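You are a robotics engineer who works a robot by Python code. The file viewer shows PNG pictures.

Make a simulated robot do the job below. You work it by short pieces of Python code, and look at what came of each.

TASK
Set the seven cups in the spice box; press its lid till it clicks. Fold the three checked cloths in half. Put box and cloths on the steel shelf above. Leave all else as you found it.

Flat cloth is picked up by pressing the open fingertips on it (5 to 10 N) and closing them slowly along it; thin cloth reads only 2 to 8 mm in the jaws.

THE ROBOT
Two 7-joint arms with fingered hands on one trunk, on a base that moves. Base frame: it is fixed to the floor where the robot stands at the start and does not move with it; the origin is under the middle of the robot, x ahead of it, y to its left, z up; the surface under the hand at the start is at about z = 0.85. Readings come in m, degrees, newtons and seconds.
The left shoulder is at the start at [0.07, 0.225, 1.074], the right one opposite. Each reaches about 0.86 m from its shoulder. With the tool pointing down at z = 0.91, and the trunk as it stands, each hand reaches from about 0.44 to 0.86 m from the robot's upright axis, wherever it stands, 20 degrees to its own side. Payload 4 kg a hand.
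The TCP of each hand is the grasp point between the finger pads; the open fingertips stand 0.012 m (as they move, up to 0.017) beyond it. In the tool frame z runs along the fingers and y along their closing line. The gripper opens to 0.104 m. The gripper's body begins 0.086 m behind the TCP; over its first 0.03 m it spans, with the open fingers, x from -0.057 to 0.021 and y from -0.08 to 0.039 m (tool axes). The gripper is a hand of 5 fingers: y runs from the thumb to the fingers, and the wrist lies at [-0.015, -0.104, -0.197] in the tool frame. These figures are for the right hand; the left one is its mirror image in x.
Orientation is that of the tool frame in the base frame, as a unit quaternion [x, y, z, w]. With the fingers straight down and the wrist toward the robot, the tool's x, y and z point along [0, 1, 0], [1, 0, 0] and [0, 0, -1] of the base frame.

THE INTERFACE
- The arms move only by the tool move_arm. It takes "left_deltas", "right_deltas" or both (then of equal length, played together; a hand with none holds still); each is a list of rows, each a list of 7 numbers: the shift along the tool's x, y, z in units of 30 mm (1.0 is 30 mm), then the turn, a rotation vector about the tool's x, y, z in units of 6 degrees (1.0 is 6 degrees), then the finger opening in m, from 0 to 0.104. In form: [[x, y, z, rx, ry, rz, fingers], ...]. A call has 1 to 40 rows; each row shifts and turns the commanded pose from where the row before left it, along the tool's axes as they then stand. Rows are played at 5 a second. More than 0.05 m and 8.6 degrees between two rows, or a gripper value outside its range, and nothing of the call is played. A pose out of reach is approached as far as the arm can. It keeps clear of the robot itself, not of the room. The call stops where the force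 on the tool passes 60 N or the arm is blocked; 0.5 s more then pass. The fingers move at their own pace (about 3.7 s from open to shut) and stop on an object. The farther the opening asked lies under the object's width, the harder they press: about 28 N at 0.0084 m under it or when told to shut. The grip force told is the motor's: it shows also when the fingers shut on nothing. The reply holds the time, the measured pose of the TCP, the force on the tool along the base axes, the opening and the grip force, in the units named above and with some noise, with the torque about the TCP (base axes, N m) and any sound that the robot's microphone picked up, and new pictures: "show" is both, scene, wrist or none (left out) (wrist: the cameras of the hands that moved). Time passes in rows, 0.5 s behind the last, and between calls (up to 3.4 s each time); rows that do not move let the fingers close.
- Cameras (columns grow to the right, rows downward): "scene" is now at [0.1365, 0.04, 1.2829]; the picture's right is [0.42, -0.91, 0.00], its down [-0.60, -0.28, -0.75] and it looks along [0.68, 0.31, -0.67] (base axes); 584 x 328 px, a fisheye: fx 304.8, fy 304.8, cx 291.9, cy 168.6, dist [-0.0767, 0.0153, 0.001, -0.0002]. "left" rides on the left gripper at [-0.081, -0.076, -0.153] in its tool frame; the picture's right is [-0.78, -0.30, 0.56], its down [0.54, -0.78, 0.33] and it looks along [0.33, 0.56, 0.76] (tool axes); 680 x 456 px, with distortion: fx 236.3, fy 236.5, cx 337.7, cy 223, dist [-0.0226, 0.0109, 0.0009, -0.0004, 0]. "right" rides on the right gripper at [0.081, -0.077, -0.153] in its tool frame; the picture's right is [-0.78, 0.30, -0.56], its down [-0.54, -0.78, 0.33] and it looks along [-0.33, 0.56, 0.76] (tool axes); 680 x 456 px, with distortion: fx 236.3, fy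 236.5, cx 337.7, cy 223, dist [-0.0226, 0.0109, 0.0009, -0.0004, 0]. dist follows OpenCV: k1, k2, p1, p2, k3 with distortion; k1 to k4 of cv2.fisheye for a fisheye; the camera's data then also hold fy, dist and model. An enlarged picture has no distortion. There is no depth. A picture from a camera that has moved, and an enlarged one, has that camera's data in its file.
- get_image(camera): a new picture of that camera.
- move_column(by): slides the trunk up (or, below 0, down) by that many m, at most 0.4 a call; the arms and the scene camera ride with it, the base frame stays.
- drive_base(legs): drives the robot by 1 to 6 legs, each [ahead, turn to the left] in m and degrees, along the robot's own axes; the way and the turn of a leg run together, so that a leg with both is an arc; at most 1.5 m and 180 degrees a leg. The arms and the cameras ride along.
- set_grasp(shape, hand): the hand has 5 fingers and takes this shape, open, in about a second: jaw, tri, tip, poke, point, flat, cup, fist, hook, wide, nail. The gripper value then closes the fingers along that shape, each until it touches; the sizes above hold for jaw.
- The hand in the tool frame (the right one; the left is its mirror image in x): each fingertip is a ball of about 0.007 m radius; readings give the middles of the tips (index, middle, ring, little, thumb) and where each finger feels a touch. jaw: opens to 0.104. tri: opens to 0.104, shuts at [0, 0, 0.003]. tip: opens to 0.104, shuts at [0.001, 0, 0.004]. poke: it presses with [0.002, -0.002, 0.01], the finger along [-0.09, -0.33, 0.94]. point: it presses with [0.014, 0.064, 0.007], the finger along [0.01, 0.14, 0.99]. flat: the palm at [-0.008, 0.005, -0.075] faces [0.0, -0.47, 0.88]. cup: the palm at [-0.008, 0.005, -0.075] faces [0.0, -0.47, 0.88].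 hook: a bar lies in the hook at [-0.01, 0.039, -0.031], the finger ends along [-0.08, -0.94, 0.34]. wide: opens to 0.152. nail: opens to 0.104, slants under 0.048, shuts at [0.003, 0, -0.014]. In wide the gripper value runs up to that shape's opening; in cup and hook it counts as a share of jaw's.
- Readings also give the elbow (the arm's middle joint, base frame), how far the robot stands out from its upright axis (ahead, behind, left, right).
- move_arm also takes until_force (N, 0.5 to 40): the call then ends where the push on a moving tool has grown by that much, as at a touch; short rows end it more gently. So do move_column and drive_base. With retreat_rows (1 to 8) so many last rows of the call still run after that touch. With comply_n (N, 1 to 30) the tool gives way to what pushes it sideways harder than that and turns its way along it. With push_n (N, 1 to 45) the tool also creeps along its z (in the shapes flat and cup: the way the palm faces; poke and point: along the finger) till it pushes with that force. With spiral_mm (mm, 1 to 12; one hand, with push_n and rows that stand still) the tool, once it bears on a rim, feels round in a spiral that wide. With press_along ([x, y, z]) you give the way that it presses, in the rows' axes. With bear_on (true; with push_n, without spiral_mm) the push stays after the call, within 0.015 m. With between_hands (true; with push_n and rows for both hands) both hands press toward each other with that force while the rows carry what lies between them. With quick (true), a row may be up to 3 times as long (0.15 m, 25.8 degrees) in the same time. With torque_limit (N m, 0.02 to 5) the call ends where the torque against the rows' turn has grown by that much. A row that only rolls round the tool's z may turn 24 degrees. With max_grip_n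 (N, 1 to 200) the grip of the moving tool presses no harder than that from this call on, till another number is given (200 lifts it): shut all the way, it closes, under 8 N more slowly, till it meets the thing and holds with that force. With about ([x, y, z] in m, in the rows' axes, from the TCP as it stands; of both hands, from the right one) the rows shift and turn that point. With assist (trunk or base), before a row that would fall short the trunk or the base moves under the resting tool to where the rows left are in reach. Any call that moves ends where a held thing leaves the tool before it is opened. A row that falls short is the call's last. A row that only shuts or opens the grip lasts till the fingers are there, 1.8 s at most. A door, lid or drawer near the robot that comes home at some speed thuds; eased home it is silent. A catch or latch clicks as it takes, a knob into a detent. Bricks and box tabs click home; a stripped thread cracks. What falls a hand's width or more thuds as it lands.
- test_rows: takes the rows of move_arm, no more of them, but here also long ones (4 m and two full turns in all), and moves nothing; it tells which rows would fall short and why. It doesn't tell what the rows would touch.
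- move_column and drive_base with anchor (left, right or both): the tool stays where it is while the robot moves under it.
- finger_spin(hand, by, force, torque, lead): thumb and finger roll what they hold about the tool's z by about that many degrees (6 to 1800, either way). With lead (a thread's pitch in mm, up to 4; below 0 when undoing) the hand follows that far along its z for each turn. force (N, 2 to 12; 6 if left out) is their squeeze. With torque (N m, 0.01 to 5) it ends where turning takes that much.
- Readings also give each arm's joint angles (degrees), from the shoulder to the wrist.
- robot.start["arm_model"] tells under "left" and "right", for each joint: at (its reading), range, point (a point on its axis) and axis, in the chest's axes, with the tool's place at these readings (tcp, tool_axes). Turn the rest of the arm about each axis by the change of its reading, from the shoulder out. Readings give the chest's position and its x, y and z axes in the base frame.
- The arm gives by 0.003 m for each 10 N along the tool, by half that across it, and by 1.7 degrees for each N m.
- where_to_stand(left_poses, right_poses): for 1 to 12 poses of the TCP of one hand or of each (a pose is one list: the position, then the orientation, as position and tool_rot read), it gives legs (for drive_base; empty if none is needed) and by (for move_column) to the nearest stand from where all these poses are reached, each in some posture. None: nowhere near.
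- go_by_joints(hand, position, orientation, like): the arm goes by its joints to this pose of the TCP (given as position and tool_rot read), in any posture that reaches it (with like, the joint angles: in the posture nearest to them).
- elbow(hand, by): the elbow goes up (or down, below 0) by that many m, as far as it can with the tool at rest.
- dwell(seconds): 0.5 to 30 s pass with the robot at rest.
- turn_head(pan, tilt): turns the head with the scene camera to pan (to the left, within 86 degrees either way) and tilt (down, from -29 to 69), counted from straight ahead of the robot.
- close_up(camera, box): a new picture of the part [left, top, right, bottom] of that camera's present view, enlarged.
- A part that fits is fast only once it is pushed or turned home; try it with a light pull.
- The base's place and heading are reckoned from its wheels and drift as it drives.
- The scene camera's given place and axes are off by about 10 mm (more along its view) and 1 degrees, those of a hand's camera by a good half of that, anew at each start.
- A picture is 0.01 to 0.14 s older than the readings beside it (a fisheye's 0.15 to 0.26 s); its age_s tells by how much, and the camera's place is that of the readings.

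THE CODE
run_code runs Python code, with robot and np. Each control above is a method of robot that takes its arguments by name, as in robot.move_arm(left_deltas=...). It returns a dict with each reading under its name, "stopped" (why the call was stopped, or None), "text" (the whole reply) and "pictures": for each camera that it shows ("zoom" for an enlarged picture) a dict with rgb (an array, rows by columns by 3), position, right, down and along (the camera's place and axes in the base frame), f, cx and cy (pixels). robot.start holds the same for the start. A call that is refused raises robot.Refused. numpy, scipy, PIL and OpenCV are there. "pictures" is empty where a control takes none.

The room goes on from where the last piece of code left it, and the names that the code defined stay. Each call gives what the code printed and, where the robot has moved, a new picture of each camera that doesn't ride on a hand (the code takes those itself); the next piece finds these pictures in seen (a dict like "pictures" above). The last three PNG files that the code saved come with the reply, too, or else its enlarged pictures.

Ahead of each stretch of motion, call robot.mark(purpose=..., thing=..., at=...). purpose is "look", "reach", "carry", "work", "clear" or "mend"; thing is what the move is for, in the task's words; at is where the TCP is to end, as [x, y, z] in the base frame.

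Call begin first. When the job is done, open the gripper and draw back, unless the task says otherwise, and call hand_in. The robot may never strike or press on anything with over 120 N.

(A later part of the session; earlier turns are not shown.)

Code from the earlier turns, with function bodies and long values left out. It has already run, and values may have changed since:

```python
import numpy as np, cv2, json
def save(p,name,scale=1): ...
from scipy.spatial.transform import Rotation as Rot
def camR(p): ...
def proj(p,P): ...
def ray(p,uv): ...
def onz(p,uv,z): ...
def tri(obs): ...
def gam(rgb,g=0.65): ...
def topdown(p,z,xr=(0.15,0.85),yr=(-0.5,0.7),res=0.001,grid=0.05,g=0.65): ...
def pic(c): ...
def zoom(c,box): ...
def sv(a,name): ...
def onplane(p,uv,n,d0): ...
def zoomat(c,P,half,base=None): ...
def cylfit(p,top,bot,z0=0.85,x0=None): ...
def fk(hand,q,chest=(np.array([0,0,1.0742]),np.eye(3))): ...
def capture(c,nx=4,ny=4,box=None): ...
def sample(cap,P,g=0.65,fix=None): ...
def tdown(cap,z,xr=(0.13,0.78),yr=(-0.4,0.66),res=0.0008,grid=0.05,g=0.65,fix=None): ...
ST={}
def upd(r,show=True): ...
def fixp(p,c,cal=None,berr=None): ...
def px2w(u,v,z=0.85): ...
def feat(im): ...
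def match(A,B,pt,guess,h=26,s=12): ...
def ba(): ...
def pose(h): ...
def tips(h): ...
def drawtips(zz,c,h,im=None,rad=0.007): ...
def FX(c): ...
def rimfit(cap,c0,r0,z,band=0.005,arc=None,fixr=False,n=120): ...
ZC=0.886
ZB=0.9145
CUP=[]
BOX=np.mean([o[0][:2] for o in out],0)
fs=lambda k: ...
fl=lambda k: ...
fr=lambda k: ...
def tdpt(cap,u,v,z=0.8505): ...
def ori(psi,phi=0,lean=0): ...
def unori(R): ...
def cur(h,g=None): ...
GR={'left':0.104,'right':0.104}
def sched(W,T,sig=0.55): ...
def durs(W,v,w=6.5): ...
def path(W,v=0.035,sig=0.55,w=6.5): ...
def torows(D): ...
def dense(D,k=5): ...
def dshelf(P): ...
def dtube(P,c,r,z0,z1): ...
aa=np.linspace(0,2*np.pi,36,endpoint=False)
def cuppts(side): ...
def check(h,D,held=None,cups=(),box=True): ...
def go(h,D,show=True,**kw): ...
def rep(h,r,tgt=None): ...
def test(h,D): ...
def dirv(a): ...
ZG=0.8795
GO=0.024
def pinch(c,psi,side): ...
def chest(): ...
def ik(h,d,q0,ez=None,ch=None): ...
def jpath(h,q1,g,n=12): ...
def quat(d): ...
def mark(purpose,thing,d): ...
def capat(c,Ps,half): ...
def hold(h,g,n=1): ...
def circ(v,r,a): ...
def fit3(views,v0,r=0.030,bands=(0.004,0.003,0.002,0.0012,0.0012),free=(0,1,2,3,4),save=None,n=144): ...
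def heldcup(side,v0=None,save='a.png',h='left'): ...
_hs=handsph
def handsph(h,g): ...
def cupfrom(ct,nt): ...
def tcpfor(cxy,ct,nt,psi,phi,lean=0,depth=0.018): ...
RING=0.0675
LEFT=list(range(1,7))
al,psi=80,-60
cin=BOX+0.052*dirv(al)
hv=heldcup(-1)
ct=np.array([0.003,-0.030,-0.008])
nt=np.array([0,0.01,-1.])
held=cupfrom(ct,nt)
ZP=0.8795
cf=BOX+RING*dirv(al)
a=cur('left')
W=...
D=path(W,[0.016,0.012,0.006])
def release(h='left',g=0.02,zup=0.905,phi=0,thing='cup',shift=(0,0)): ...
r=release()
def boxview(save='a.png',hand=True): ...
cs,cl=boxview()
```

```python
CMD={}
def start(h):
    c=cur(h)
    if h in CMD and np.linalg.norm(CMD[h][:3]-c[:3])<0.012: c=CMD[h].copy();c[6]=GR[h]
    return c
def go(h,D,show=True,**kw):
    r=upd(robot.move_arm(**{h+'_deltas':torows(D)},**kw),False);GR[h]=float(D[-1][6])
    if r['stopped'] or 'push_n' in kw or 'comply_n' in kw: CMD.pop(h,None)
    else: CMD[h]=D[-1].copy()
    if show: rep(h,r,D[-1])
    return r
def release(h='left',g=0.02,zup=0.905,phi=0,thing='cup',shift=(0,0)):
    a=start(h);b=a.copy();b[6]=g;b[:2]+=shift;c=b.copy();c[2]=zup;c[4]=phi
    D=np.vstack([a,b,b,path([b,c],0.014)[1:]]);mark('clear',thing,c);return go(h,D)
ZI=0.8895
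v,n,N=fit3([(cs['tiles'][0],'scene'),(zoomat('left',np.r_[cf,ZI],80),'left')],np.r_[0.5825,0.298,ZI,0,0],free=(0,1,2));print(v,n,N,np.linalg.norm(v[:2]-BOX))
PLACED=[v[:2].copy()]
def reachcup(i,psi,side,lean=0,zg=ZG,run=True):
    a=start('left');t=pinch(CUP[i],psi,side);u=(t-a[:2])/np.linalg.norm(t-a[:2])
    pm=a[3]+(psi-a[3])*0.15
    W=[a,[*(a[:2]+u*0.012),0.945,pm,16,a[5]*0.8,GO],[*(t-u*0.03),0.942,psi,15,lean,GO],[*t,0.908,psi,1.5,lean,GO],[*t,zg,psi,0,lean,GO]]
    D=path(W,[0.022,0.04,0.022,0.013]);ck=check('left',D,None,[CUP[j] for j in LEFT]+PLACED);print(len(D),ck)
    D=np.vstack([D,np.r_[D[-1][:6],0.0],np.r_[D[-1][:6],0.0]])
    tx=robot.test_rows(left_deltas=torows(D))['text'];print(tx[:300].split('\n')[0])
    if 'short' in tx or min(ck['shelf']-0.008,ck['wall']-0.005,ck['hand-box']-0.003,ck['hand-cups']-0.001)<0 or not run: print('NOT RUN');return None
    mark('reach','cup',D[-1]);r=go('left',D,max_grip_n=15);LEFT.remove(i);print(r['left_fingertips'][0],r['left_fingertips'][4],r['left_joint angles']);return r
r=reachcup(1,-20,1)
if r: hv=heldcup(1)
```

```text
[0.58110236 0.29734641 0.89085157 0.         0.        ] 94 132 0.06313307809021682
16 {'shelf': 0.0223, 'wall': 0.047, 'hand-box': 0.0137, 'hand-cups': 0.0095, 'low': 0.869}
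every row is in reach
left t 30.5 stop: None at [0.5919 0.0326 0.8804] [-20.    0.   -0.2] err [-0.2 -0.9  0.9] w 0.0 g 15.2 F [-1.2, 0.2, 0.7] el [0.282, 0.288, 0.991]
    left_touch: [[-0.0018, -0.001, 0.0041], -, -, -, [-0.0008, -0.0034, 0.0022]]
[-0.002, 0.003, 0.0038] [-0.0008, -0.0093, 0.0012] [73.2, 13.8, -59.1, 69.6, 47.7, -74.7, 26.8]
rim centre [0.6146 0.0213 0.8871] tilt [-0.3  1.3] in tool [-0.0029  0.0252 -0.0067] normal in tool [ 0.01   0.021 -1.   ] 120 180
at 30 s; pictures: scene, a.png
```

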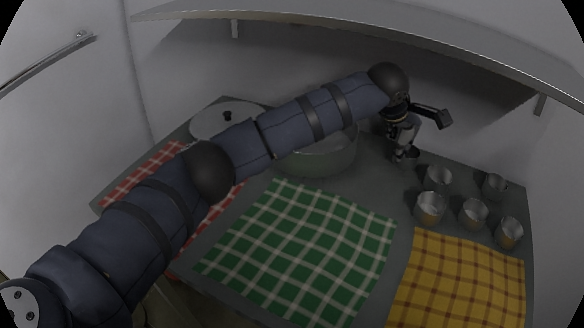

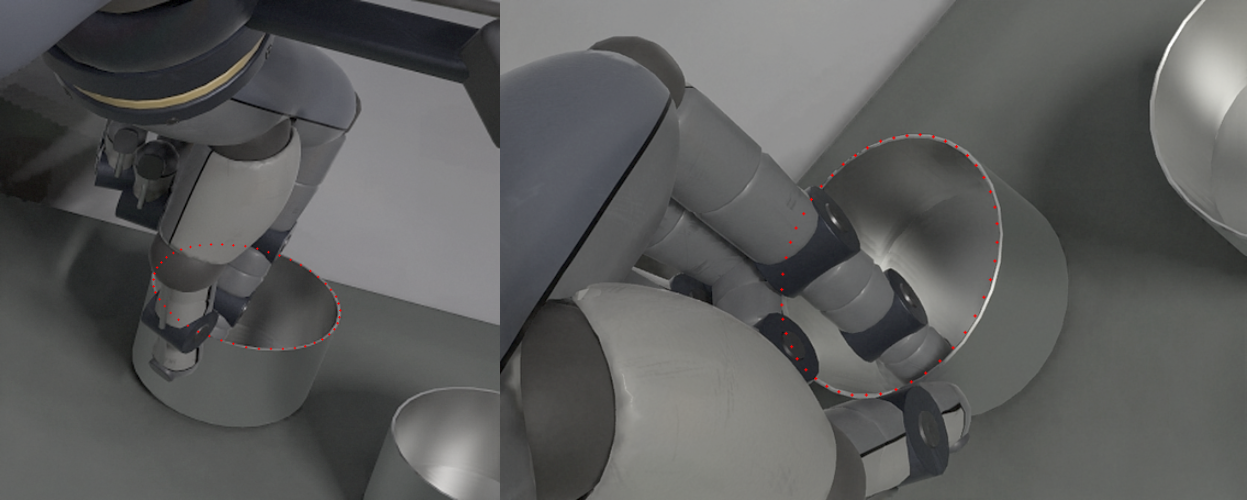

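```python
def carrycup(cf,psi,side,hv,lean=0,inward=0.012,run=True,dz=0.0035,zt=None):
    a=start('left');ct,nt=hv[1].copy(),hv[2].copy();held=cupfrom(ct,nt)
    zp=pose('left')[0][2]+dz;ph,z1=(20,0.960) if side>0 else (25,0.978);z1=zt or z1
    inw=(BOX-cf);inw=inw/np.linalg.norm(inw) if inward else inw*0
    T=lambda off,phi:tcpfor(cf+inw*off,ct,nt,psi,phi,lean)
    u=(T(inward,ph)-a[:2]);u/=np.linalg.norm(u);pm=a[3]+(psi-a[3])*0.2
    W=[a,[*a[:2],0.912,a[3],1,lean,0],[*(a[:2]+u*0.008),z1,pm,ph,lean,0],[*T(inward*1.3,ph),z1,psi,ph,lean,0],[*T(inward,9),0.934,psi,9,lean,0],[*T(inward*0.6,0),0.909,psi,0,lean,0],[*T(0,0),zp+0.007,psi,0,lean,0],[*T(0,0),zp,psi,0,lean,0]]
    D=path(W,[0.018,0.025,0.035,0.018,0.014,0.011,0.006]);ck=check('left',D,held,[CUP[j] for j in LEFT]+PLACED);print(len(D),ck)
    tx=robot.test_rows(left_deltas=torows(D))['text'];print(tx[:300].split('\n')[0])
    if 'short' in tx or min(ck['shelf']-0.008,ck['wall']-0.005,ck['hand-box']-0.002,ck['cup-box']-0.001,ck['cup-cups']-0.002)<0 or not run: print('NOT RUN');return None
    mark('carry','cup',D[-1]);r=go('left',D);print(r['left_joint angles'])
    p,R=pose('left');c=p+R@ct;v0=np.r_[c,0,0]
    v,n,N=fit3([(zoomat('scene',c,30),'scene'),(zoomat('left',c,100),'left')],v0,save='a.png')
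    print('want',cf.round(4),'got',v[:3].round(4),np.degrees(v[3:]).round(1),n,N,'ring',np.linalg.norm(v[:2]-BOX).round(4),'gaps',[round(float(np.linalg.norm(v[:2]-q)-0.0612),4) for q in PLACED]);return v
RING=0.068
v=carrycup(BOX+RING*dirv(22),8,1,hv)
```

```text
21 {'shelf': 0.016, 'wall': 0.0489, 'hand-box': 0.0056, 'hand-cups': 0.0061, 'cup-box': 0.0027, 'cup-cups': 0.0021, 'low': 0.869}
every row is in reach
left t 34.8 stop: None at [0.6111 0.2586 0.8852] [ 7.9  0.2 -0.1] err [-0.  -1.2  1.3] w 0.0 g 14.6 F [-1.9, 1.3, 0.7] el [0.24, 0.395, 0.992]
    left_touch: [[-0.001, -0.0006, 0.0049], -, -, -, [-0.0004, -0.0042, 0.0027]]
[70.8, 33.7, -53.8, 73.5, 43.9, -78.5, 37.1]
want [0.6362 0.2602] got [0.6334 0.2544 0.895 ] [0.4 3.7] 142 181 ring 0.0634 gaps [0.0065]
at 35 s; pictures: scene, a.png
```

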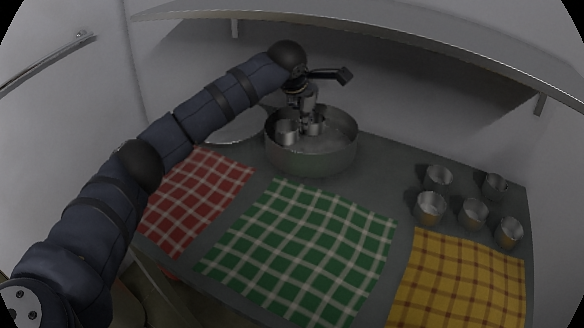

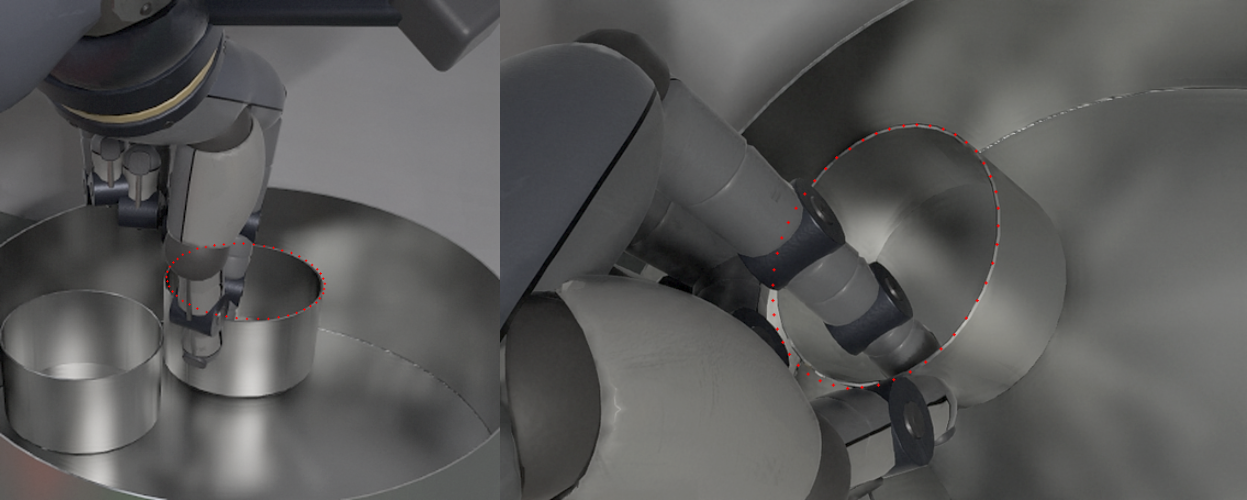

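```python
zs=zoomat('scene',v[:3],30);zl=zoomat('left',v[:3],100)
for z in (0.8895,0.892):
    v0=np.r_[0.638,0.257,z,0,0]
    print(z,fit3([(zs,'scene')],v0,free=(0,1,3,4)),fit3([(zl,'left')],v0,free=(0,1,3,4),bands=(0.007,0.005,0.004,0.003,0.002,0.0012),save='a.png'))
print(fit3([(zl,'left')],v0,bands=(0.007,0.005,0.004,0.003,0.002,0.0012),save='b.png'))
```

```text
0.8895 (array([ 0.64001871,  0.25825121,  0.8895    , -0.01522963,  0.02230282]), 44, 55) (array([0.63686947, 0.25699945, 0.8895    , 0.01242237, 0.01962181]), 81, 107)
0.892 (array([ 0.63628083,  0.25665784,  0.892     , -0.01810048,  0.02770789]), 47, 62) (array([0.63540238, 0.25591438, 0.892     , 0.02114202, 0.0432333 ]), 91, 115)
(array([0.63482953, 0.25551114, 0.892966  , 0.02346801, 0.05032496]), 94, 114)
at 35 s; pictures: a.png, b.png
```

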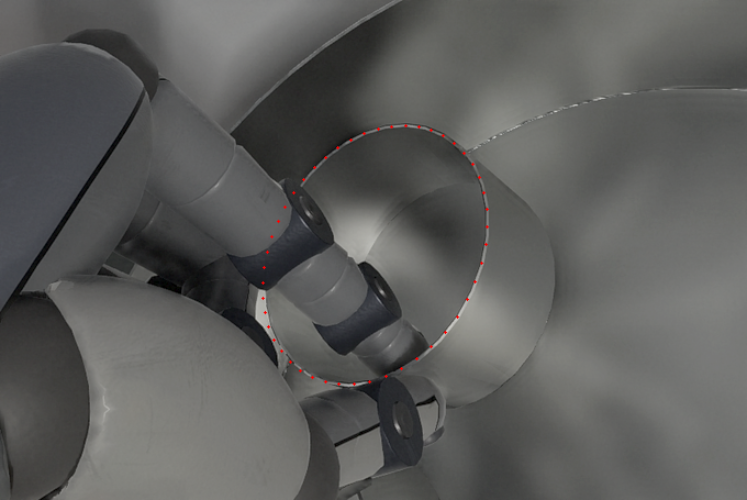

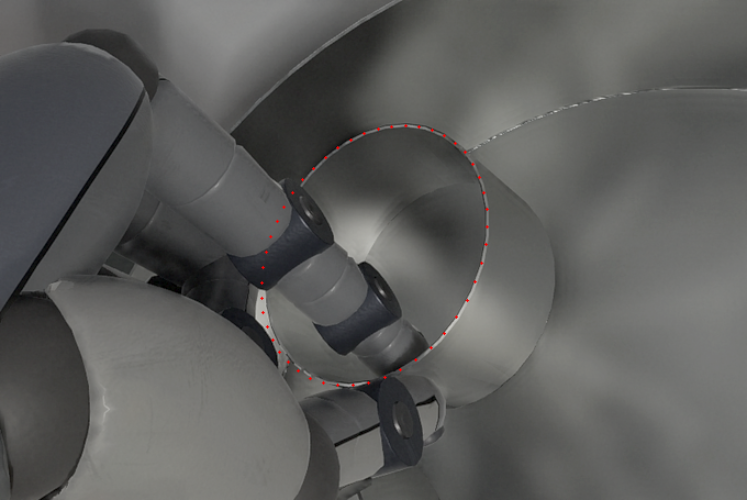

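```python
ZI=0.891
def settle(c0):
    zs=zoomat('scene',np.r_[c0[:2],ZI],30);zl=zoomat('left',np.r_[c0[:2],ZI],90)
    a=fit3([(zs,'scene')],np.r_[c0[:2],ZI,0,0],free=(0,1));b=fit3([(zl,'left')],np.r_[c0[:2],ZI,0,0],free=(0,1))
    c=(a[0][:2]*a[1]+b[0][:2]*b[1])/(a[1]+b[1]+1e-9)
    print('placed',a[0][:2].round(4),a[1],b[0][:2].round(4),b[1],'ring',np.linalg.norm(c-BOX).round(4),'ang',np.degrees(np.arctan2(*(c-BOX)[::-1])).round(1),'gaps',[round(float(np.linalg.norm(c-q)-0.0612),4) for q in PLACED]);return c
r=release()
PLACED.append(settle([0.636,0.2565]))
r=reachcup(2,-32,1)
if r: hv=heldcup(1)
```

```text
left t 37.3 stop: None at [0.6111 0.259  0.9058] [ 7.9  0.2 -0.1] err [-0.  -0.8  0.8] w 0.0197 g 0.0 F [-0.6, 0.0, -1.6] el [0.244, 0.394, 1.001]
placed [0.6359 0.2566] 32 [0.635  0.2562] 106 ring 0.0657 ang 19.1 gaps [0.0067]
17 {'shelf': 0.0219, 'wall': 0.0489, 'hand-box': 0.0142, 'hand-cups': 0.0091, 'low': 0.869}
every row is in reach
left t 42.3 stop: None at [ 0.5408 -0.0442  0.88  ] [-32.4   0.1   0.1] err [-0.3 -0.4  0.5] w 0.0 g 14.7 F [-0.5, -0.1, 2.2] el [0.286, 0.267, 0.99]
    left_touch: [[-0.0006, 0.001, 0.0041], -, -, -, [-0.0008, -0.0014, 0.0023]]
[-0.0028, 0.0049, 0.0043] [0.0, -0.007, 0.0028] [73.6, 10.2, -63.4, 75.6, 51.7, -74.0, 25.3]
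rim centre [ 0.5638 -0.0589  0.8874] tilt [ 1.5 -0.1] in tool [-0.0001  0.0273 -0.0074] normal in tool [-0.021  0.014 -1.   ] 119 169
at 42 s; pictures: scene, a.png
```

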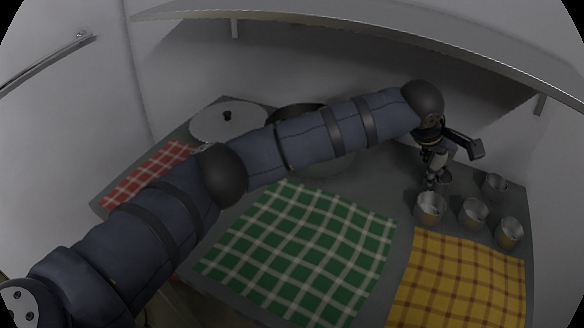

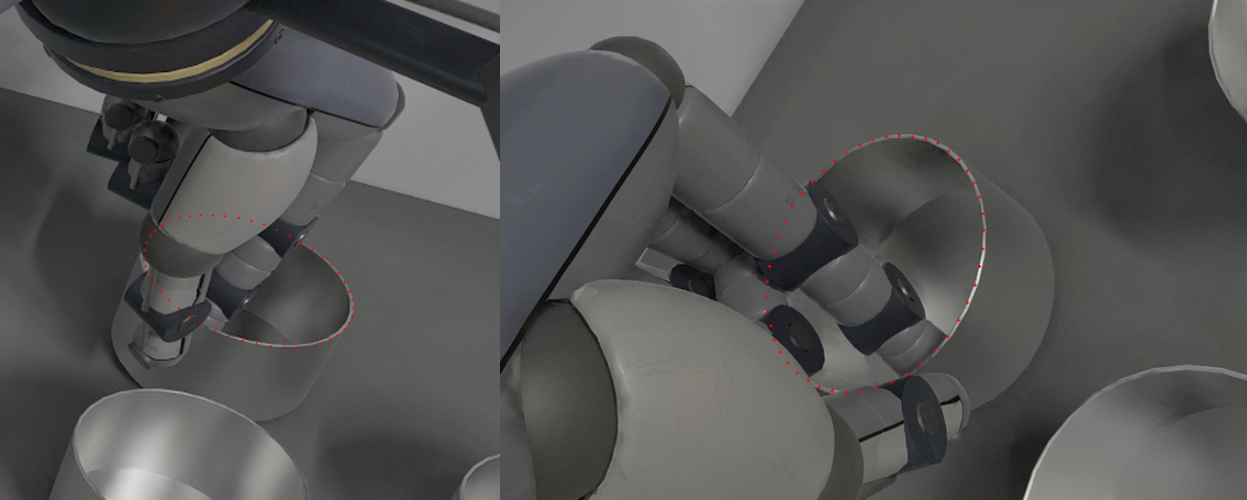

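```python
RING=0.0685
v=carrycup(BOX+RING*dirv(-40),-35,1,hv,dz=0.0035)
```

```text
22 {'shelf': 0.016, 'wall': 0.0441, 'hand-box': 0.0132, 'hand-cups': 0.0145, 'cup-box': 0.0023, 'cup-cups': 0.0018, 'low': 0.869}
every row is in reach
NOT RUN
at 42 s; pictures: scene
```

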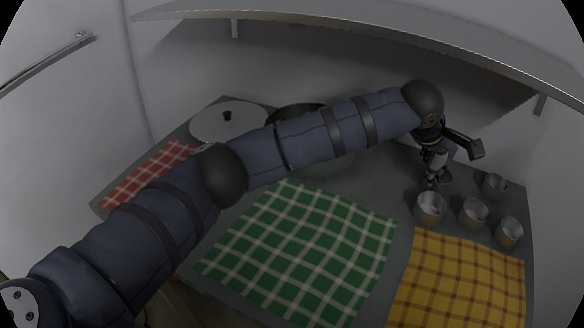

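```python
def bestoff(cf,mx=0.014):
    best=(-9,None)
    for m in np.arange(0,mx+1e-6,0.002):
        for a_ in range(0,360,10):
            o=m*dirv(a_);c=cf+o;cl=min([0.101-0.0306-np.linalg.norm(c-BOX)]+[np.linalg.norm(c-q)-0.0612 for q in PLACED])
            if cl>best[0]+1e-5: best=(cl,o)
    return best
def carrycup(cf,psi,side,hv,lean=0,run=True,dz=0.0035,zt=None):
    a=start('left');ct,nt=hv[1].copy(),hv[2].copy();held=cupfrom(ct,nt)
    zp=pose('left')[0][2]+dz;ph,z1=(20,0.960) if side>0 else (25,0.978);z1=zt or z1
    cl,off=bestoff(cf);print('off',off.round(4),round(cl,4))
    T=lambda k,phi:tcpfor(cf+off*k,ct,nt,psi,phi,lean)
    u=(T(1,ph)-a[:2]);u/=np.linalg.norm(u);pm=a[3]+(psi-a[3])*0.2
    W=[a,[*a[:2],0.912,a[3],1,lean,0],[*(a[:2]+u*0.008),z1,pm,ph,lean,0],[*T(1.2,ph),z1,psi,ph,lean,0],[*T(1,8),0.934,psi,8,lean,0],[*T(0.7,0),0.909,psi,0,lean,0],[*T(0,0),zp+0.007,psi,0,lean,0],[*T(0,0),zp,psi,0,lean,0]]
    D=path(W,[0.018,0.025,0.035,0.016,0.012,0.011,0.006]);ck=check('left',D,held,[CUP[j] for j in LEFT]+PLACED);print(len(D),ck)
    tx=robot.test_rows(left_deltas=torows(D))['text'];print(tx[:300].split('\n')[0])
    if 'short' in tx or min(ck['shelf']-0.008,ck['wall']-0.005,ck['hand-box']-0.002,ck['cup-box']-0.001,ck['cup-cups']-0.002)<0 or not run: print('NOT RUN');return None
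    mark('carry','cup',D[-1]);r=go('left',D);print(r['left_joint angles'])
    p,R=pose('left');c=p+R@ct;print('want',cf.round(4));c=settle(c)
    sv(np.hstack([cv2.resize(gam(zoomat('scene',np.r_[BOX,0.9],55)['rgb']),(455,455)),gam(zoomat('left',np.r_[c,ZI],150)['rgb'])]),'a.png');return c
c=carrycup(BOX+RING*dirv(-40),-35,1,hv)
```

```text
off [-0.0138 -0.0024] 0.0099
22 {'shelf': 0.0144, 'wall': 0.0441, 'hand-box': 0.0132, 'hand-cups': 0.0145, 'cup-box': 0.0023, 'cup-cups': 0.0053, 'low': 0.869}
every row is in reach
left t 46.7 stop: None at [0.6028 0.2053 0.8848] [-35.2   0.    0.3] err [-0.5 -0.7  1.3] w 0.0 g 14.9 F [-1.9, 0.3, 1.1] el [0.247, 0.39, 1.006]
    left_touch: [[-0.0026, 0.0003, 0.0042], -, -, -, [-0.001, -0.003, 0.0023]]
[73.8, 32.8, -56.6, 65.8, 72.7, -69.2, -10.0]
want [0.6256 0.1907]
placed [0.6222 0.1885] 58 [0.6219 0.1874] 78 ring 0.0677 ang -43.8 gaps [0.0557, 0.0084]
at 47 s; pictures: scene, a.png
```

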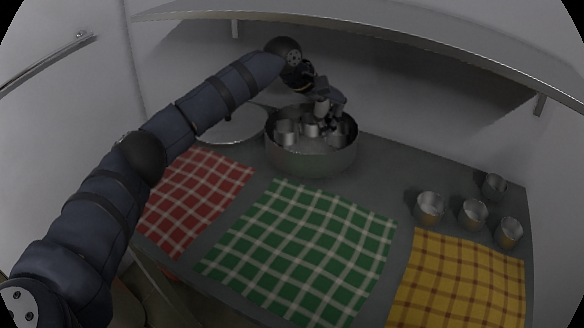

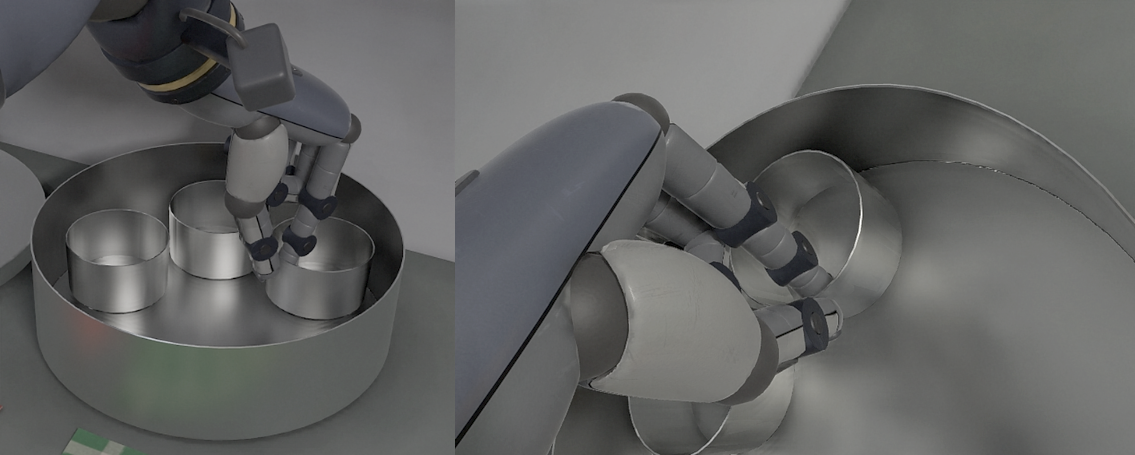

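```python
r=release();PLACED.append(settle(c))
for psi,lean in[(-20,-15),(-15,-18),(-25,-15)]:
    d=np.r_[pinch(CUP[6],psi,1),ZG,psi,0,lean];q,e=ik('left',d,np.array(ST['left_joint angles']),1.01);print(psi,lean,q.round(0),round(e,2))
r=reachcup(6,-15,1,lean=-18,run=False)
```

```text
left t 49.4 stop: None at [0.6034 0.2059 0.9059] [-35.2   0.    0.3] err [ 0.1 -0.1  0.9] w 0.0182 g 0.1 F [-1.2, 0.4, -1.5] el [0.25, 0.389, 1.015]
placed [0.6215 0.1877] 57 [0.6219 0.1872] 87 ring 0.0678 ang -44.2 gaps [0.056, 0.009]
-20 -15 [ 75. -22. -41.  33.  34. -64.  27.] 0.0
-15 -18 [ 76. -18. -52.  37.  41. -62.  38.] 0.0
-25 -15 [ 75. -23. -34.  30.  33. -64.  17.] 0.0
20 {'shelf': 0.022, 'wall': 0.0441, 'hand-box': 0.0149, 'hand-cups': 0.0032, 'low': 0.8692}
every row is in reach
NOT RUN
at 49 s; pictures: scene, 218_zoom.png, 220_zoom.png
```

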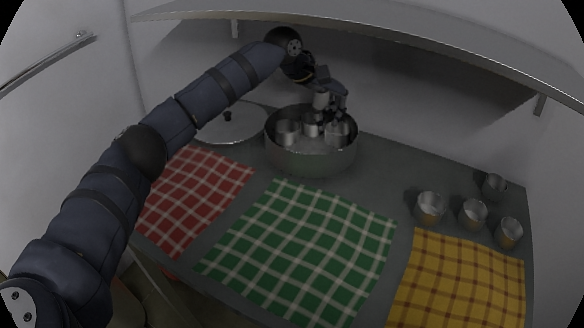

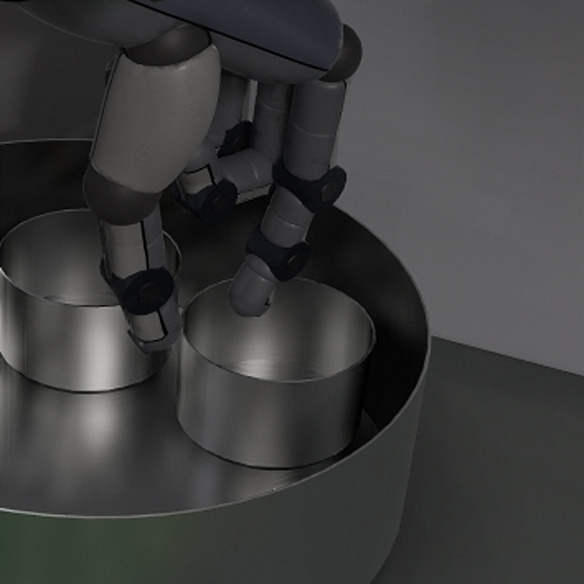

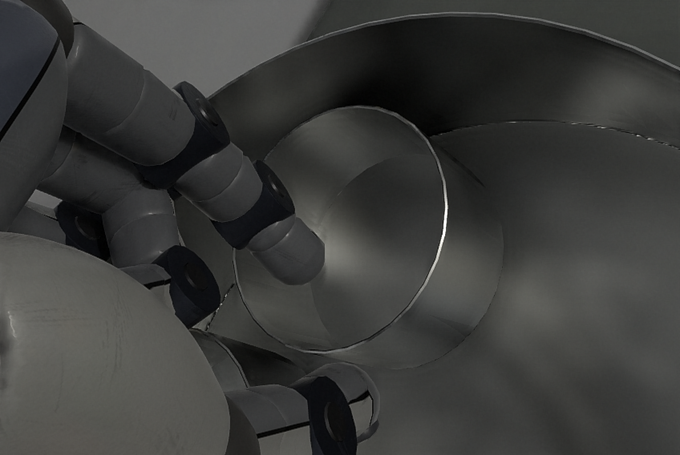

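```python
def heldcup(side,save='a.png',h='left'):
    p,R=pose(h);c=p+R[:,1]*(side*0.03-0.002);v0=np.r_[c[:2],0.887,0,0]
    vs=[(zoomat('scene',v0[:3],30),'scene'),(zoomat(h,v0[:3],100),h)]
    v,n,N=fit3(vs,v0,bands=(0.007,0.005,0.004,0.003,0.002,0.0012),save=save)
    nn=Rot.from_rotvec([v[3],v[4],0]).as_matrix()[:,2]
    print('rim centre',v[:3].round(4),'tilt',np.degrees(v[3:]).round(1),'in tool',((v[:3]-p)@R).round(4),'normal in tool',(nn@R).round(3),n,N)
    return v,(v[:3]-p)@R,nn@R
r=reachcup(6,-15,1,lean=-18)
if r: hv=heldcup(1)
```

```text
20 {'shelf': 0.022, 'wall': 0.0441, 'hand-box': 0.0149, 'hand-cups': 0.0032, 'low': 0.8692}
every row is in reach
left t 54.8 stop: None at [ 0.5761 -0.2026  0.8802] [-15.    0.  -18.1] err [-0.3 -0.9  0.7] w 0.0 g 14.8 F [-1.1, 0.1, 0.5] el [0.283, 0.125, 1.051]
    left_touch: [[-0.0005, 0.0009, 0.0035], -, -, -, [-0.0014, -0.0019, 0.0036]]
[-0.0016, 0.0042, 0.0048] [-0.0005, -0.0071, 0.0035] [85.0, -14.3, -79.8, 37.2, 67.3, -53.6, 45.0]
rim centre [ 0.6014 -0.2137  0.8868] tilt [0.2 1.1] in tool [-0.006   0.0273 -0.0049] normal in tool [-0.31   0.019 -0.95 ] 112 146
at 55 s; pictures: scene, a.png
```

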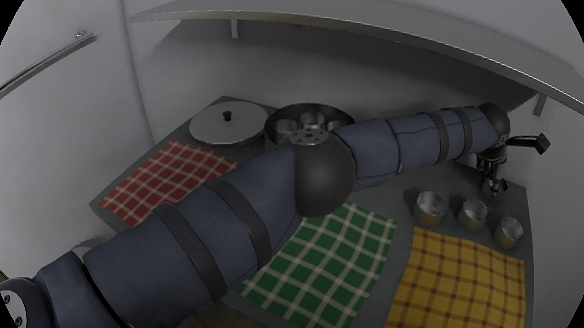

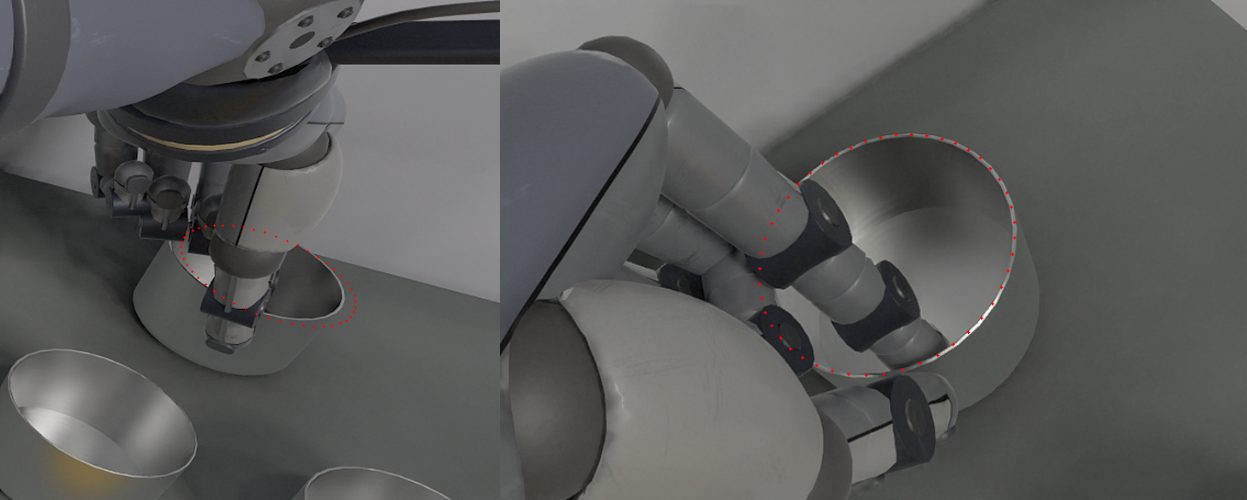

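```python
for i in (3,4,5):
    zs=zoomat('scene',np.r_[CUP[i],ZC],30);print(i,CUP[i].round(4),fit3([(zs,'scene')],np.r_[CUP[i],ZC,0,0],free=(0,1),bands=(0.007,0.005,0.003,0.002,0.0012)))
    try:
        zl=zoomat('left',np.r_[CUP[i],ZC],90);print('   left',fit3([(zl,'left')],np.r_[CUP[i],ZC,0,0],free=(0,1),bands=(0.007,0.005,0.003,0.002,0.0012)))
    except Exception as e: print(e)
zs=zoomat('scene',np.r_[CUP[6],ZC],30);sv(drawtips(zs,'scene','left'),'a.png')
print(fit3([(zs,'scene')],np.r_[CUP[6],ZC,0,0],free=(0,1),bands=(0.007,0.005,0.003,0.002,0.0012),save='b.png'))
print(ST['chest position'],ST['chest axes'],zs['position'],zs['along'])
```

```text
3 [ 0.4746 -0.0482] (array([ 0.47478875, -0.04813625,  0.886     ,  0.        ,  0.        ]), 89, 104)
572 is not a number from 0 to 456
4 [ 0.4927 -0.1464] (array([ 0.49284593, -0.14652483,  0.886     ,  0.        ,  0.        ]), 96, 113)
   left (array([ 0.49031591, -0.14606353,  0.886     ,  0.        ,  0.        ]), 84, 84)
5 [ 0.4722 -0.2367] (array([ 0.47243363, -0.23695369,  0.886     ,  0.        ,  0.        ]), 112, 118)
   left (array([ 0.46998991, -0.23614724,  0.886     ,  0.        ,  0.        ]), 94, 102)
(array([ 0.60548074, -0.21039037,  0.886     ,  0.        ,  0.        ]), 61, 69)
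[-0.1004, -0.0004, 1.075] [[1.0, 0.0023, -0.0001], [-0.0023, 1.0, 0.0003], [0.0002, -0.0003, 1.0]] [0.0359 0.0397 1.2837] [ 0.6775  0.3141 -0.6651]
at 55 s; pictures: a.png, b.png
```

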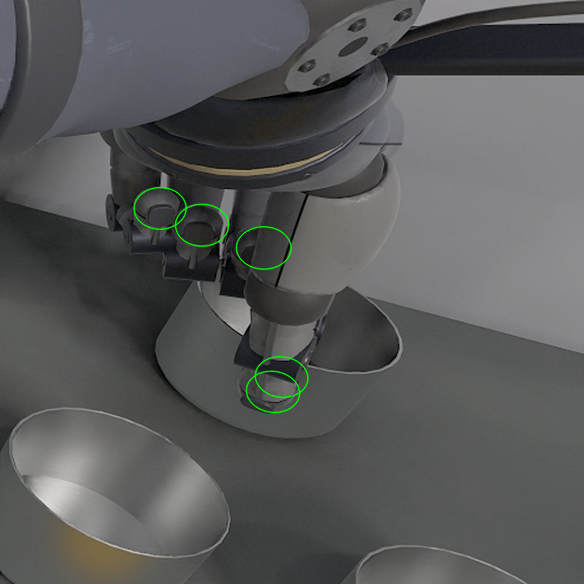

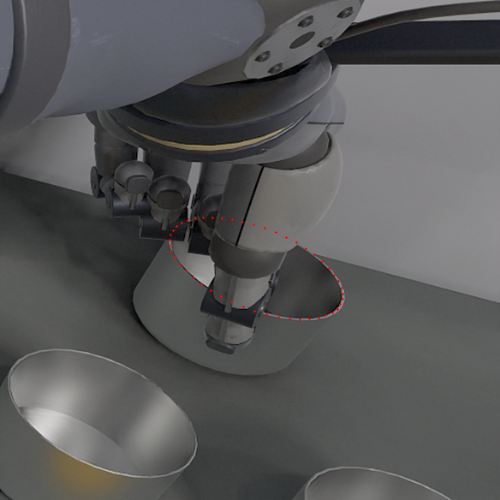

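```python
hv=(hv[0],np.array([-0.006,0.0275,-0.0052]),np.array([-0.309,0.01,-0.951]))
c=carrycup(BOX+0.0675*dirv(-102),-68,1,hv,lean=-18)
```

```text
off [-0.009   0.0107] 0.0105
27 {'shelf': 0.0284, 'wall': 0.053, 'hand-box': 0.0248, 'hand-cups': 0.0097, 'cup-box': 0.0034, 'cup-cups': 0.0049, 'low': 0.8692}
every row is in reach
left t 60.3 stop: None at [0.5523 0.195  0.8845] [-68.2   0.3 -17.9] err [-0.4 -0.6  0.8] w 0.0 g 14.2 F [-1.7, 0.2, 0.8] el [0.274, 0.348, 1.042]
    left_touch: [[-0.002, 0.0004, 0.0032], -, -, -, [-0.0021, -0.002, 0.0033]]
[82.4, 24.8, -66.5, 35.9, 109.7, -89.3, -51.8]
want [0.5591 0.1687]
placed [0.5614 0.1704] 41 [0.5619 0.1696] 66 ring 0.0658 ang -100.0 gaps [0.0677, 0.0522, 0.0013]
at 60 s; pictures: scene, a.png
```

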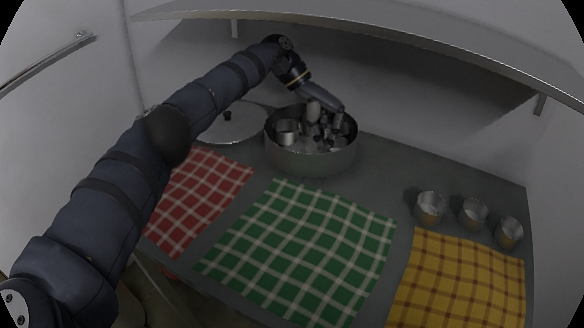

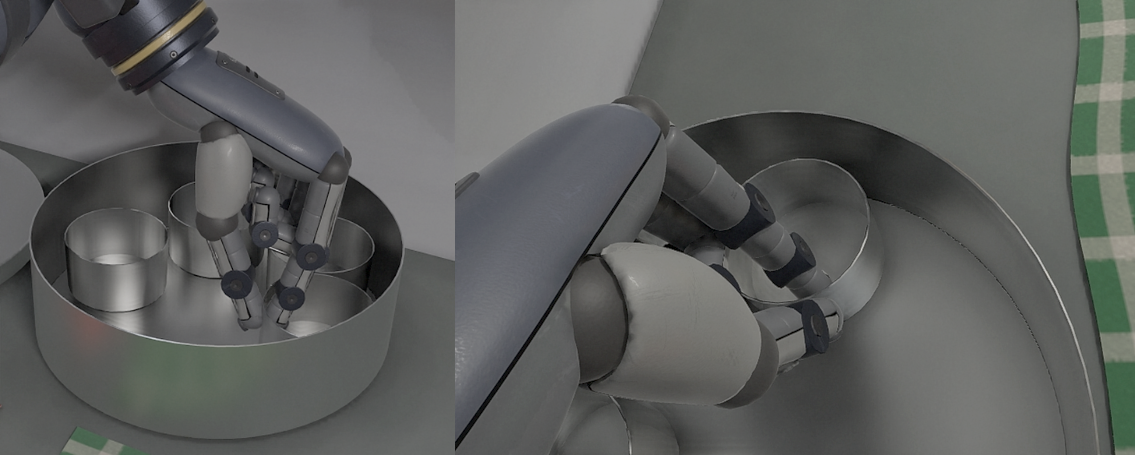

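```python
def nudge_release(dxy,g=0.02,zup=0.905):
    a=start('left');b=a.copy();b[:2]+=dxy;mark('carry','cup',b);go('left',np.array([a,(a+b)/2,b]));return release(g=g,zup=zup)
r=nudge_release(np.array([-0.002,-0.0028]));PLACED.append(settle(c+[-0.002,-0.0028]))
def reachcup(i,psi,side,lean=0,zg=ZG,run=True):
    a=start('left');t=pinch(CUP[i],psi,side);u=(t-a[:2])/np.linalg.norm(t-a[:2])
    pm=a[3]+(psi-a[3])*0.15
    W=[a,[*(a[:2]+u*0.006),0.947,pm,16,a[5]*0.8,GO],[*(t-u*0.03),0.942,psi,15,lean,GO],[*t,0.908,psi,1.5,lean,GO],[*t,zg,psi,0,lean,GO]]
    D=path(W,[0.02,0.04,0.022,0.013]);ck=check('left',D,None,[CUP[j] for j in LEFT]+PLACED);print(len(D),ck)
    D=np.vstack([D,np.r_[D[-1][:6],0.0],np.r_[D[-1][:6],0.0]])
    tx=robot.test_rows(left_deltas=torows(D))['text'];print(tx[:300].split('\n')[0])
    if 'short' in tx or min(ck['shelf']-0.008,ck['wall']-0.005,ck['hand-box']-0.003,ck['hand-cups']-0.001)<0 or not run: print('NOT RUN');return None
    mark('reach','cup',D[-1]);r=go('left',D,max_grip_n=15);LEFT.remove(i);print(r['left_fingertips'][0],r['left_fingertips'][4],r['left_joint angles']);return r
r=reachcup(3,-38,-1)
if r: hv=heldcup(-1)
```

```text
left t 60.9 stop: None at [0.5509 0.193  0.8848] [-68.1   0.2 -17.8] err [0.2 0.2 1.1] w 0.0 g 15.1 F [-1.6, 1.1, 0.3] el [0.273, 0.351, 1.046]
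    left_touch: [[-0.0021, 0.0008, 0.0036], -, -, -, [-0.002, -0.0025, 0.0028]]
left t 63.4 stop: None at [0.5505 0.1921 0.9063] [-68.1   0.2 -17.8] err [-0.2 -0.7  1.3] w 0.0206 g 0.0 F [0.4, 0.9, -1.7] el [0.274, 0.352, 1.055]
placed [0.5598 0.1687] 21 [0.5614 0.1681] 79 ring 0.0676 ang -100.3 gaps [0.0695, 0.0539, 0.0025]
16 {'shelf': 0.0228, 'wall': 0.0772, 'hand-box': 0.0164, 'hand-cups': 0.012, 'low': 0.869}
every row is in reach
left t 68.6 stop: None at [ 0.4976 -0.0671  0.8805] [-38.    0.1   0.1] err [-0.7 -0.5  1. ] w 0.0 g 15.0 F [-1.0, 0.4, -0.2] el [0.293, 0.29, 1.057]
    left_touch: [[-0.0009, -0.0003, 0.0041], -, -, -, [-0.0008, -0.0015, 0.0031]]
[-0.0023, 0.0037, 0.0043] [0.001, -0.0061, 0.0017] [86.4, 14.7, -84.5, 83.7, 65.8, -62.6, 34.8]
rim centre [ 0.4772 -0.0467  0.888 ] tilt [0.5 1.8] in tool [ 0.0035 -0.0287 -0.0075] normal in tool [ 0.014  0.031 -0.999] 177 206
at 69 s; pictures: scene, a.png
```

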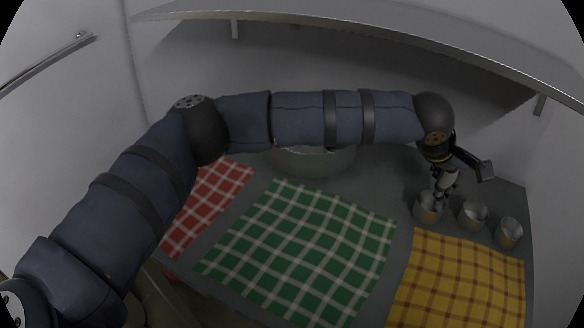

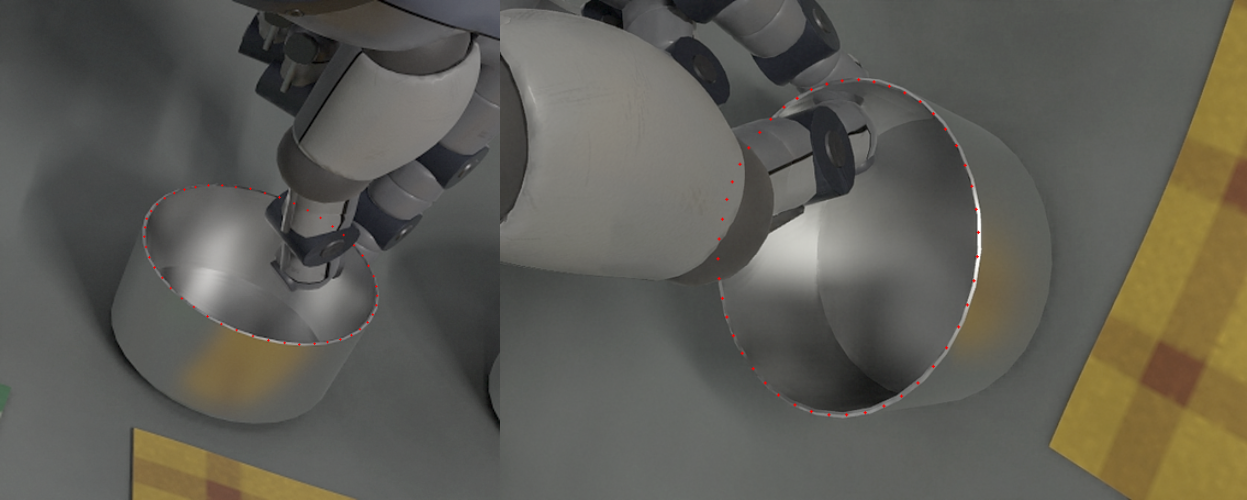

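```python
c=carrycup(BOX+0.068*dirv(141),-38,-1,hv,dz=0.0035)
```

```text
off [-0.    -0.014] 0.0084
26 {'shelf': 0.0125, 'wall': 0.1081, 'hand-box': 0.0199, 'hand-cups': 0.0166, 'cup-box': 0.0025, 'cup-cups': 0.0035, 'low': 0.869}
every row is in reach
left t 73.8 stop: None at [0.5417 0.2565 0.885 ] [-38.2   0.2   0.2] err [ 0.4 -0.5  1. ] w 0.0 g 15.5 F [0.3, -0.2, 1.0] el [0.19, 0.471, 1.06]
    left_touch: [[-0.0011, 0.002, 0.0032], -, -, -, [-0.0013, -0.0024, 0.0025]]
[85.6, 51.3, -81.9, 81.8, 92.3, -57.4, -9.7]
want [0.5203 0.2775]
placed [0.5217 0.2768] 32 [0.5193 0.2744] 56 ring 0.0667 ang 142.5 gaps [0.0036, 0.0554, 0.0731, 0.0534]
at 74 s; pictures: scene, a.png
```

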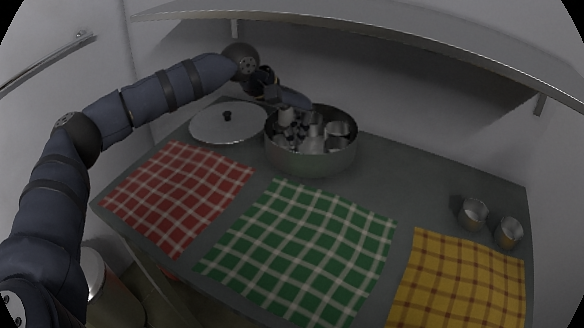

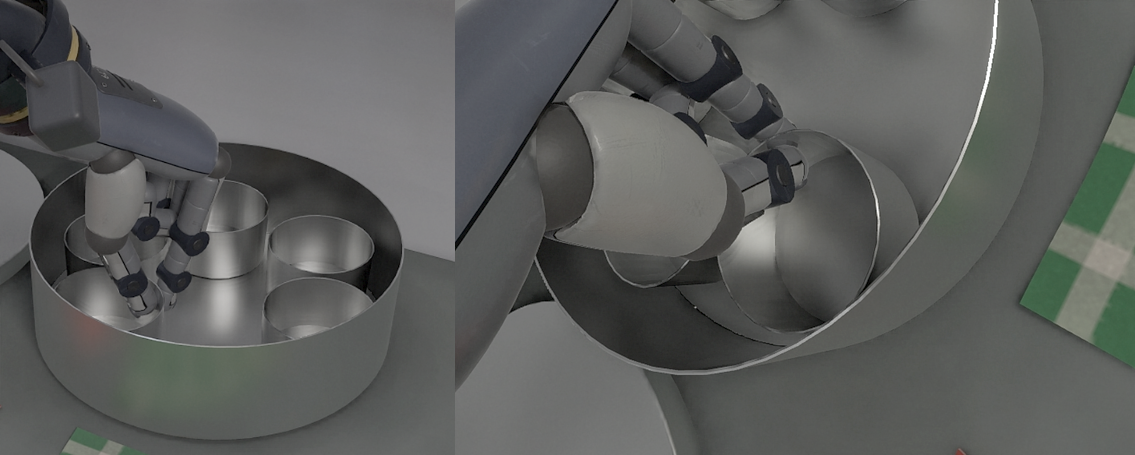

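```python
r=release();PLACED.append(settle(c))
r=reachcup(4,-25,-1)
if r: hv=heldcup(-1)
```

```text
left t 76.2 stop: None at [0.5416 0.2568 0.906 ] [-38.2   0.2   0.2] err [ 0.3 -0.2  1. ] w 0.0209 g 0.0 F [-1.7, -0.3, -1.8] el [0.191, 0.47, 1.068]
placed [0.5178 0.2745] 33 [0.5185 0.2742] 68 ring 0.0676 ang 144.2 gaps [0.0057, 0.0571, 0.0739, 0.0532]
20 {'shelf': 0.0203, 'wall': 0.1082, 'hand-box': 0.016, 'hand-cups': 0.012, 'low': 0.869}
every row is in reach
left t 82.4 stop: None at [ 0.5189 -0.1598  0.8799] [-25.   -0.   -0.3] err [-1.  -0.8  0.4] w 0.0012 g 15.1 F [-1.3, 0.8, -0.1] el [0.296, 0.178, 1.062]
    left_touch: [[-0.0006, -0.0002, 0.003], -, -, -, [0.0, -0.0032, 0.002]]
[-0.001, 0.0045, 0.0044] [0.0013, -0.0076, 0.0023] [87.6, -4.8, -85.6, 63.5, 59.4, -66.4, 48.0]
rim centre [ 0.4935 -0.144   0.8885] tilt [0.5 2.6] in tool [ 0.0036 -0.0297 -0.0086] normal in tool [ 0.008  0.045 -0.999] 125 190
at 82 s; pictures: scene, a.png
```

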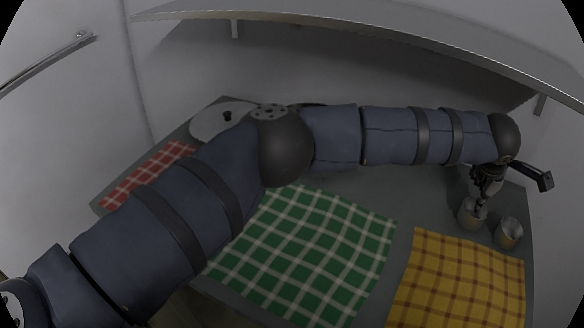

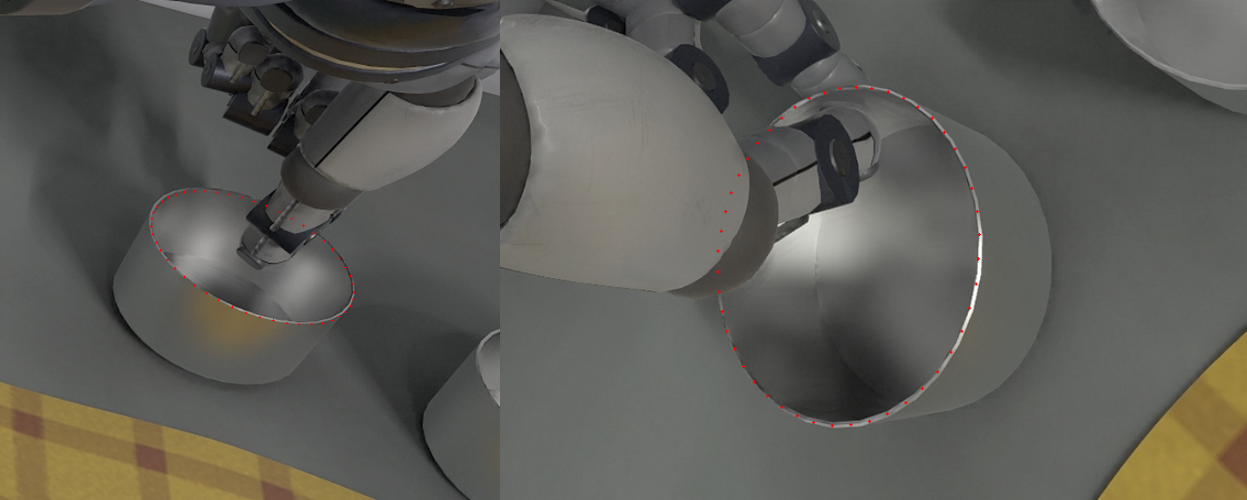

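```python
def hovercup(cf,psi,side,ct,nt,zh=0.925,phh=4):
    a=start('left');held=cupfrom(ct,nt);ph,z1=(20,0.960) if side>0 else (25,0.978)
    inw=BOX-cf;off=inw/np.linalg.norm(inw)*0.008 if np.linalg.norm(inw)>0.03 else inw*0
    T=lambda k,phi:tcpfor(cf+off*k,ct,nt,psi,phi,0,0.025)
    u=(T(1,ph)-a[:2]);u/=np.linalg.norm(u);pm=a[3]+(psi-a[3])*0.2
    W=[a,[*a[:2],0.912,a[3],1,0,0],[*(a[:2]+u*0.008),z1,pm,ph,0,0],[*T(1.5,ph),z1,psi,ph,0,0],[*T(0.7,11),0.941,psi,11,0,0],[*T(0.2,phh),zh,psi,phh,0,0]]
    D=path(W,[0.018,0.025,0.035,0.016,0.011]);ck=check('left',D,held,[CUP[j] for j in LEFT]+PLACED);print(len(D),ck)
    tx=robot.test_rows(left_deltas=torows(D))['text'];print(tx[:300].split('\n')[0])
    if 'short' in tx or min(ck['shelf']-0.008,ck['wall']-0.005,ck['hand-box']-0.002,ck['cup-box']-0.001,ck['cup-cups']-0.002)<0: print('NOT RUN');return None
    mark('carry','cup',[*T(0,0),0.8835]);r=go('left',D);print(r['left_joint angles'])
    p,R=pose('left');c=p+R@ct;v0=np.r_[c,np.cross([0,0,1],R@nt)[:2]]
    zs=zoomat('scene',c,30);zl=zoomat('left',c,130)
    a_=fit3([(zs,'scene')],v0,free=(0,1));b_=fit3([(zl,'left')],v0,free=(0,1));c_=fit3([(zs,'scene'),(zl,'left')],v0,save='a.png')
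    for nm,x in(('scene',a_),('left',b_),('both',c_)): print(nm,x[0][:3].round(4),np.degrees(x[0][3:]).round(1),x[1:], 'in tool',((x[0][:3]-p)@R).round(4))
    return r
cf=BOX+0.0675*dirv(202);ct=np.array([0.0015,-0.0297,-0.008]);nt=np.array([0,0.02,-1.])
r=hovercup(cf,12,-1,ct,nt)
```

```text
24 {'shelf': 0.0133, 'wall': 0.1106, 'hand-box': 0.0424, 'hand-cups': 0.0323, 'cup-box': 0.0048, 'cup-cups': 0.0088, 'low': 0.869}
every row is in reach
left t 87.5 stop: None at [0.5401 0.2139 0.9262] [11.9  4.2 -0. ] err [-0.5 -0.7  1.2] w 0.0026 g 2.5 F [-1.6, -0.1, 1.4] el [0.22, 0.44, 1.086]
    heard: thud
[92.2, 43.8, -86.0, 97.0, 54.6, -78.1, 67.5]
scene [0.5053 0.212  0.932 ] [ 0.6 -2.9] (17, 34) in tool [ 0.0053 -0.034  -0.0083]
left [0.5105 0.2166 0.932 ] [ 0.6 -2.9] (14, 23) in tool [ 0.0087 -0.028  -0.0079]
both [0.5175 0.2151 0.9187] [ -7.6 -16.4] (28, 49) in tool [ 0.0059 -0.0224  0.0059]
at 87 s; pictures: scene, a.png
```

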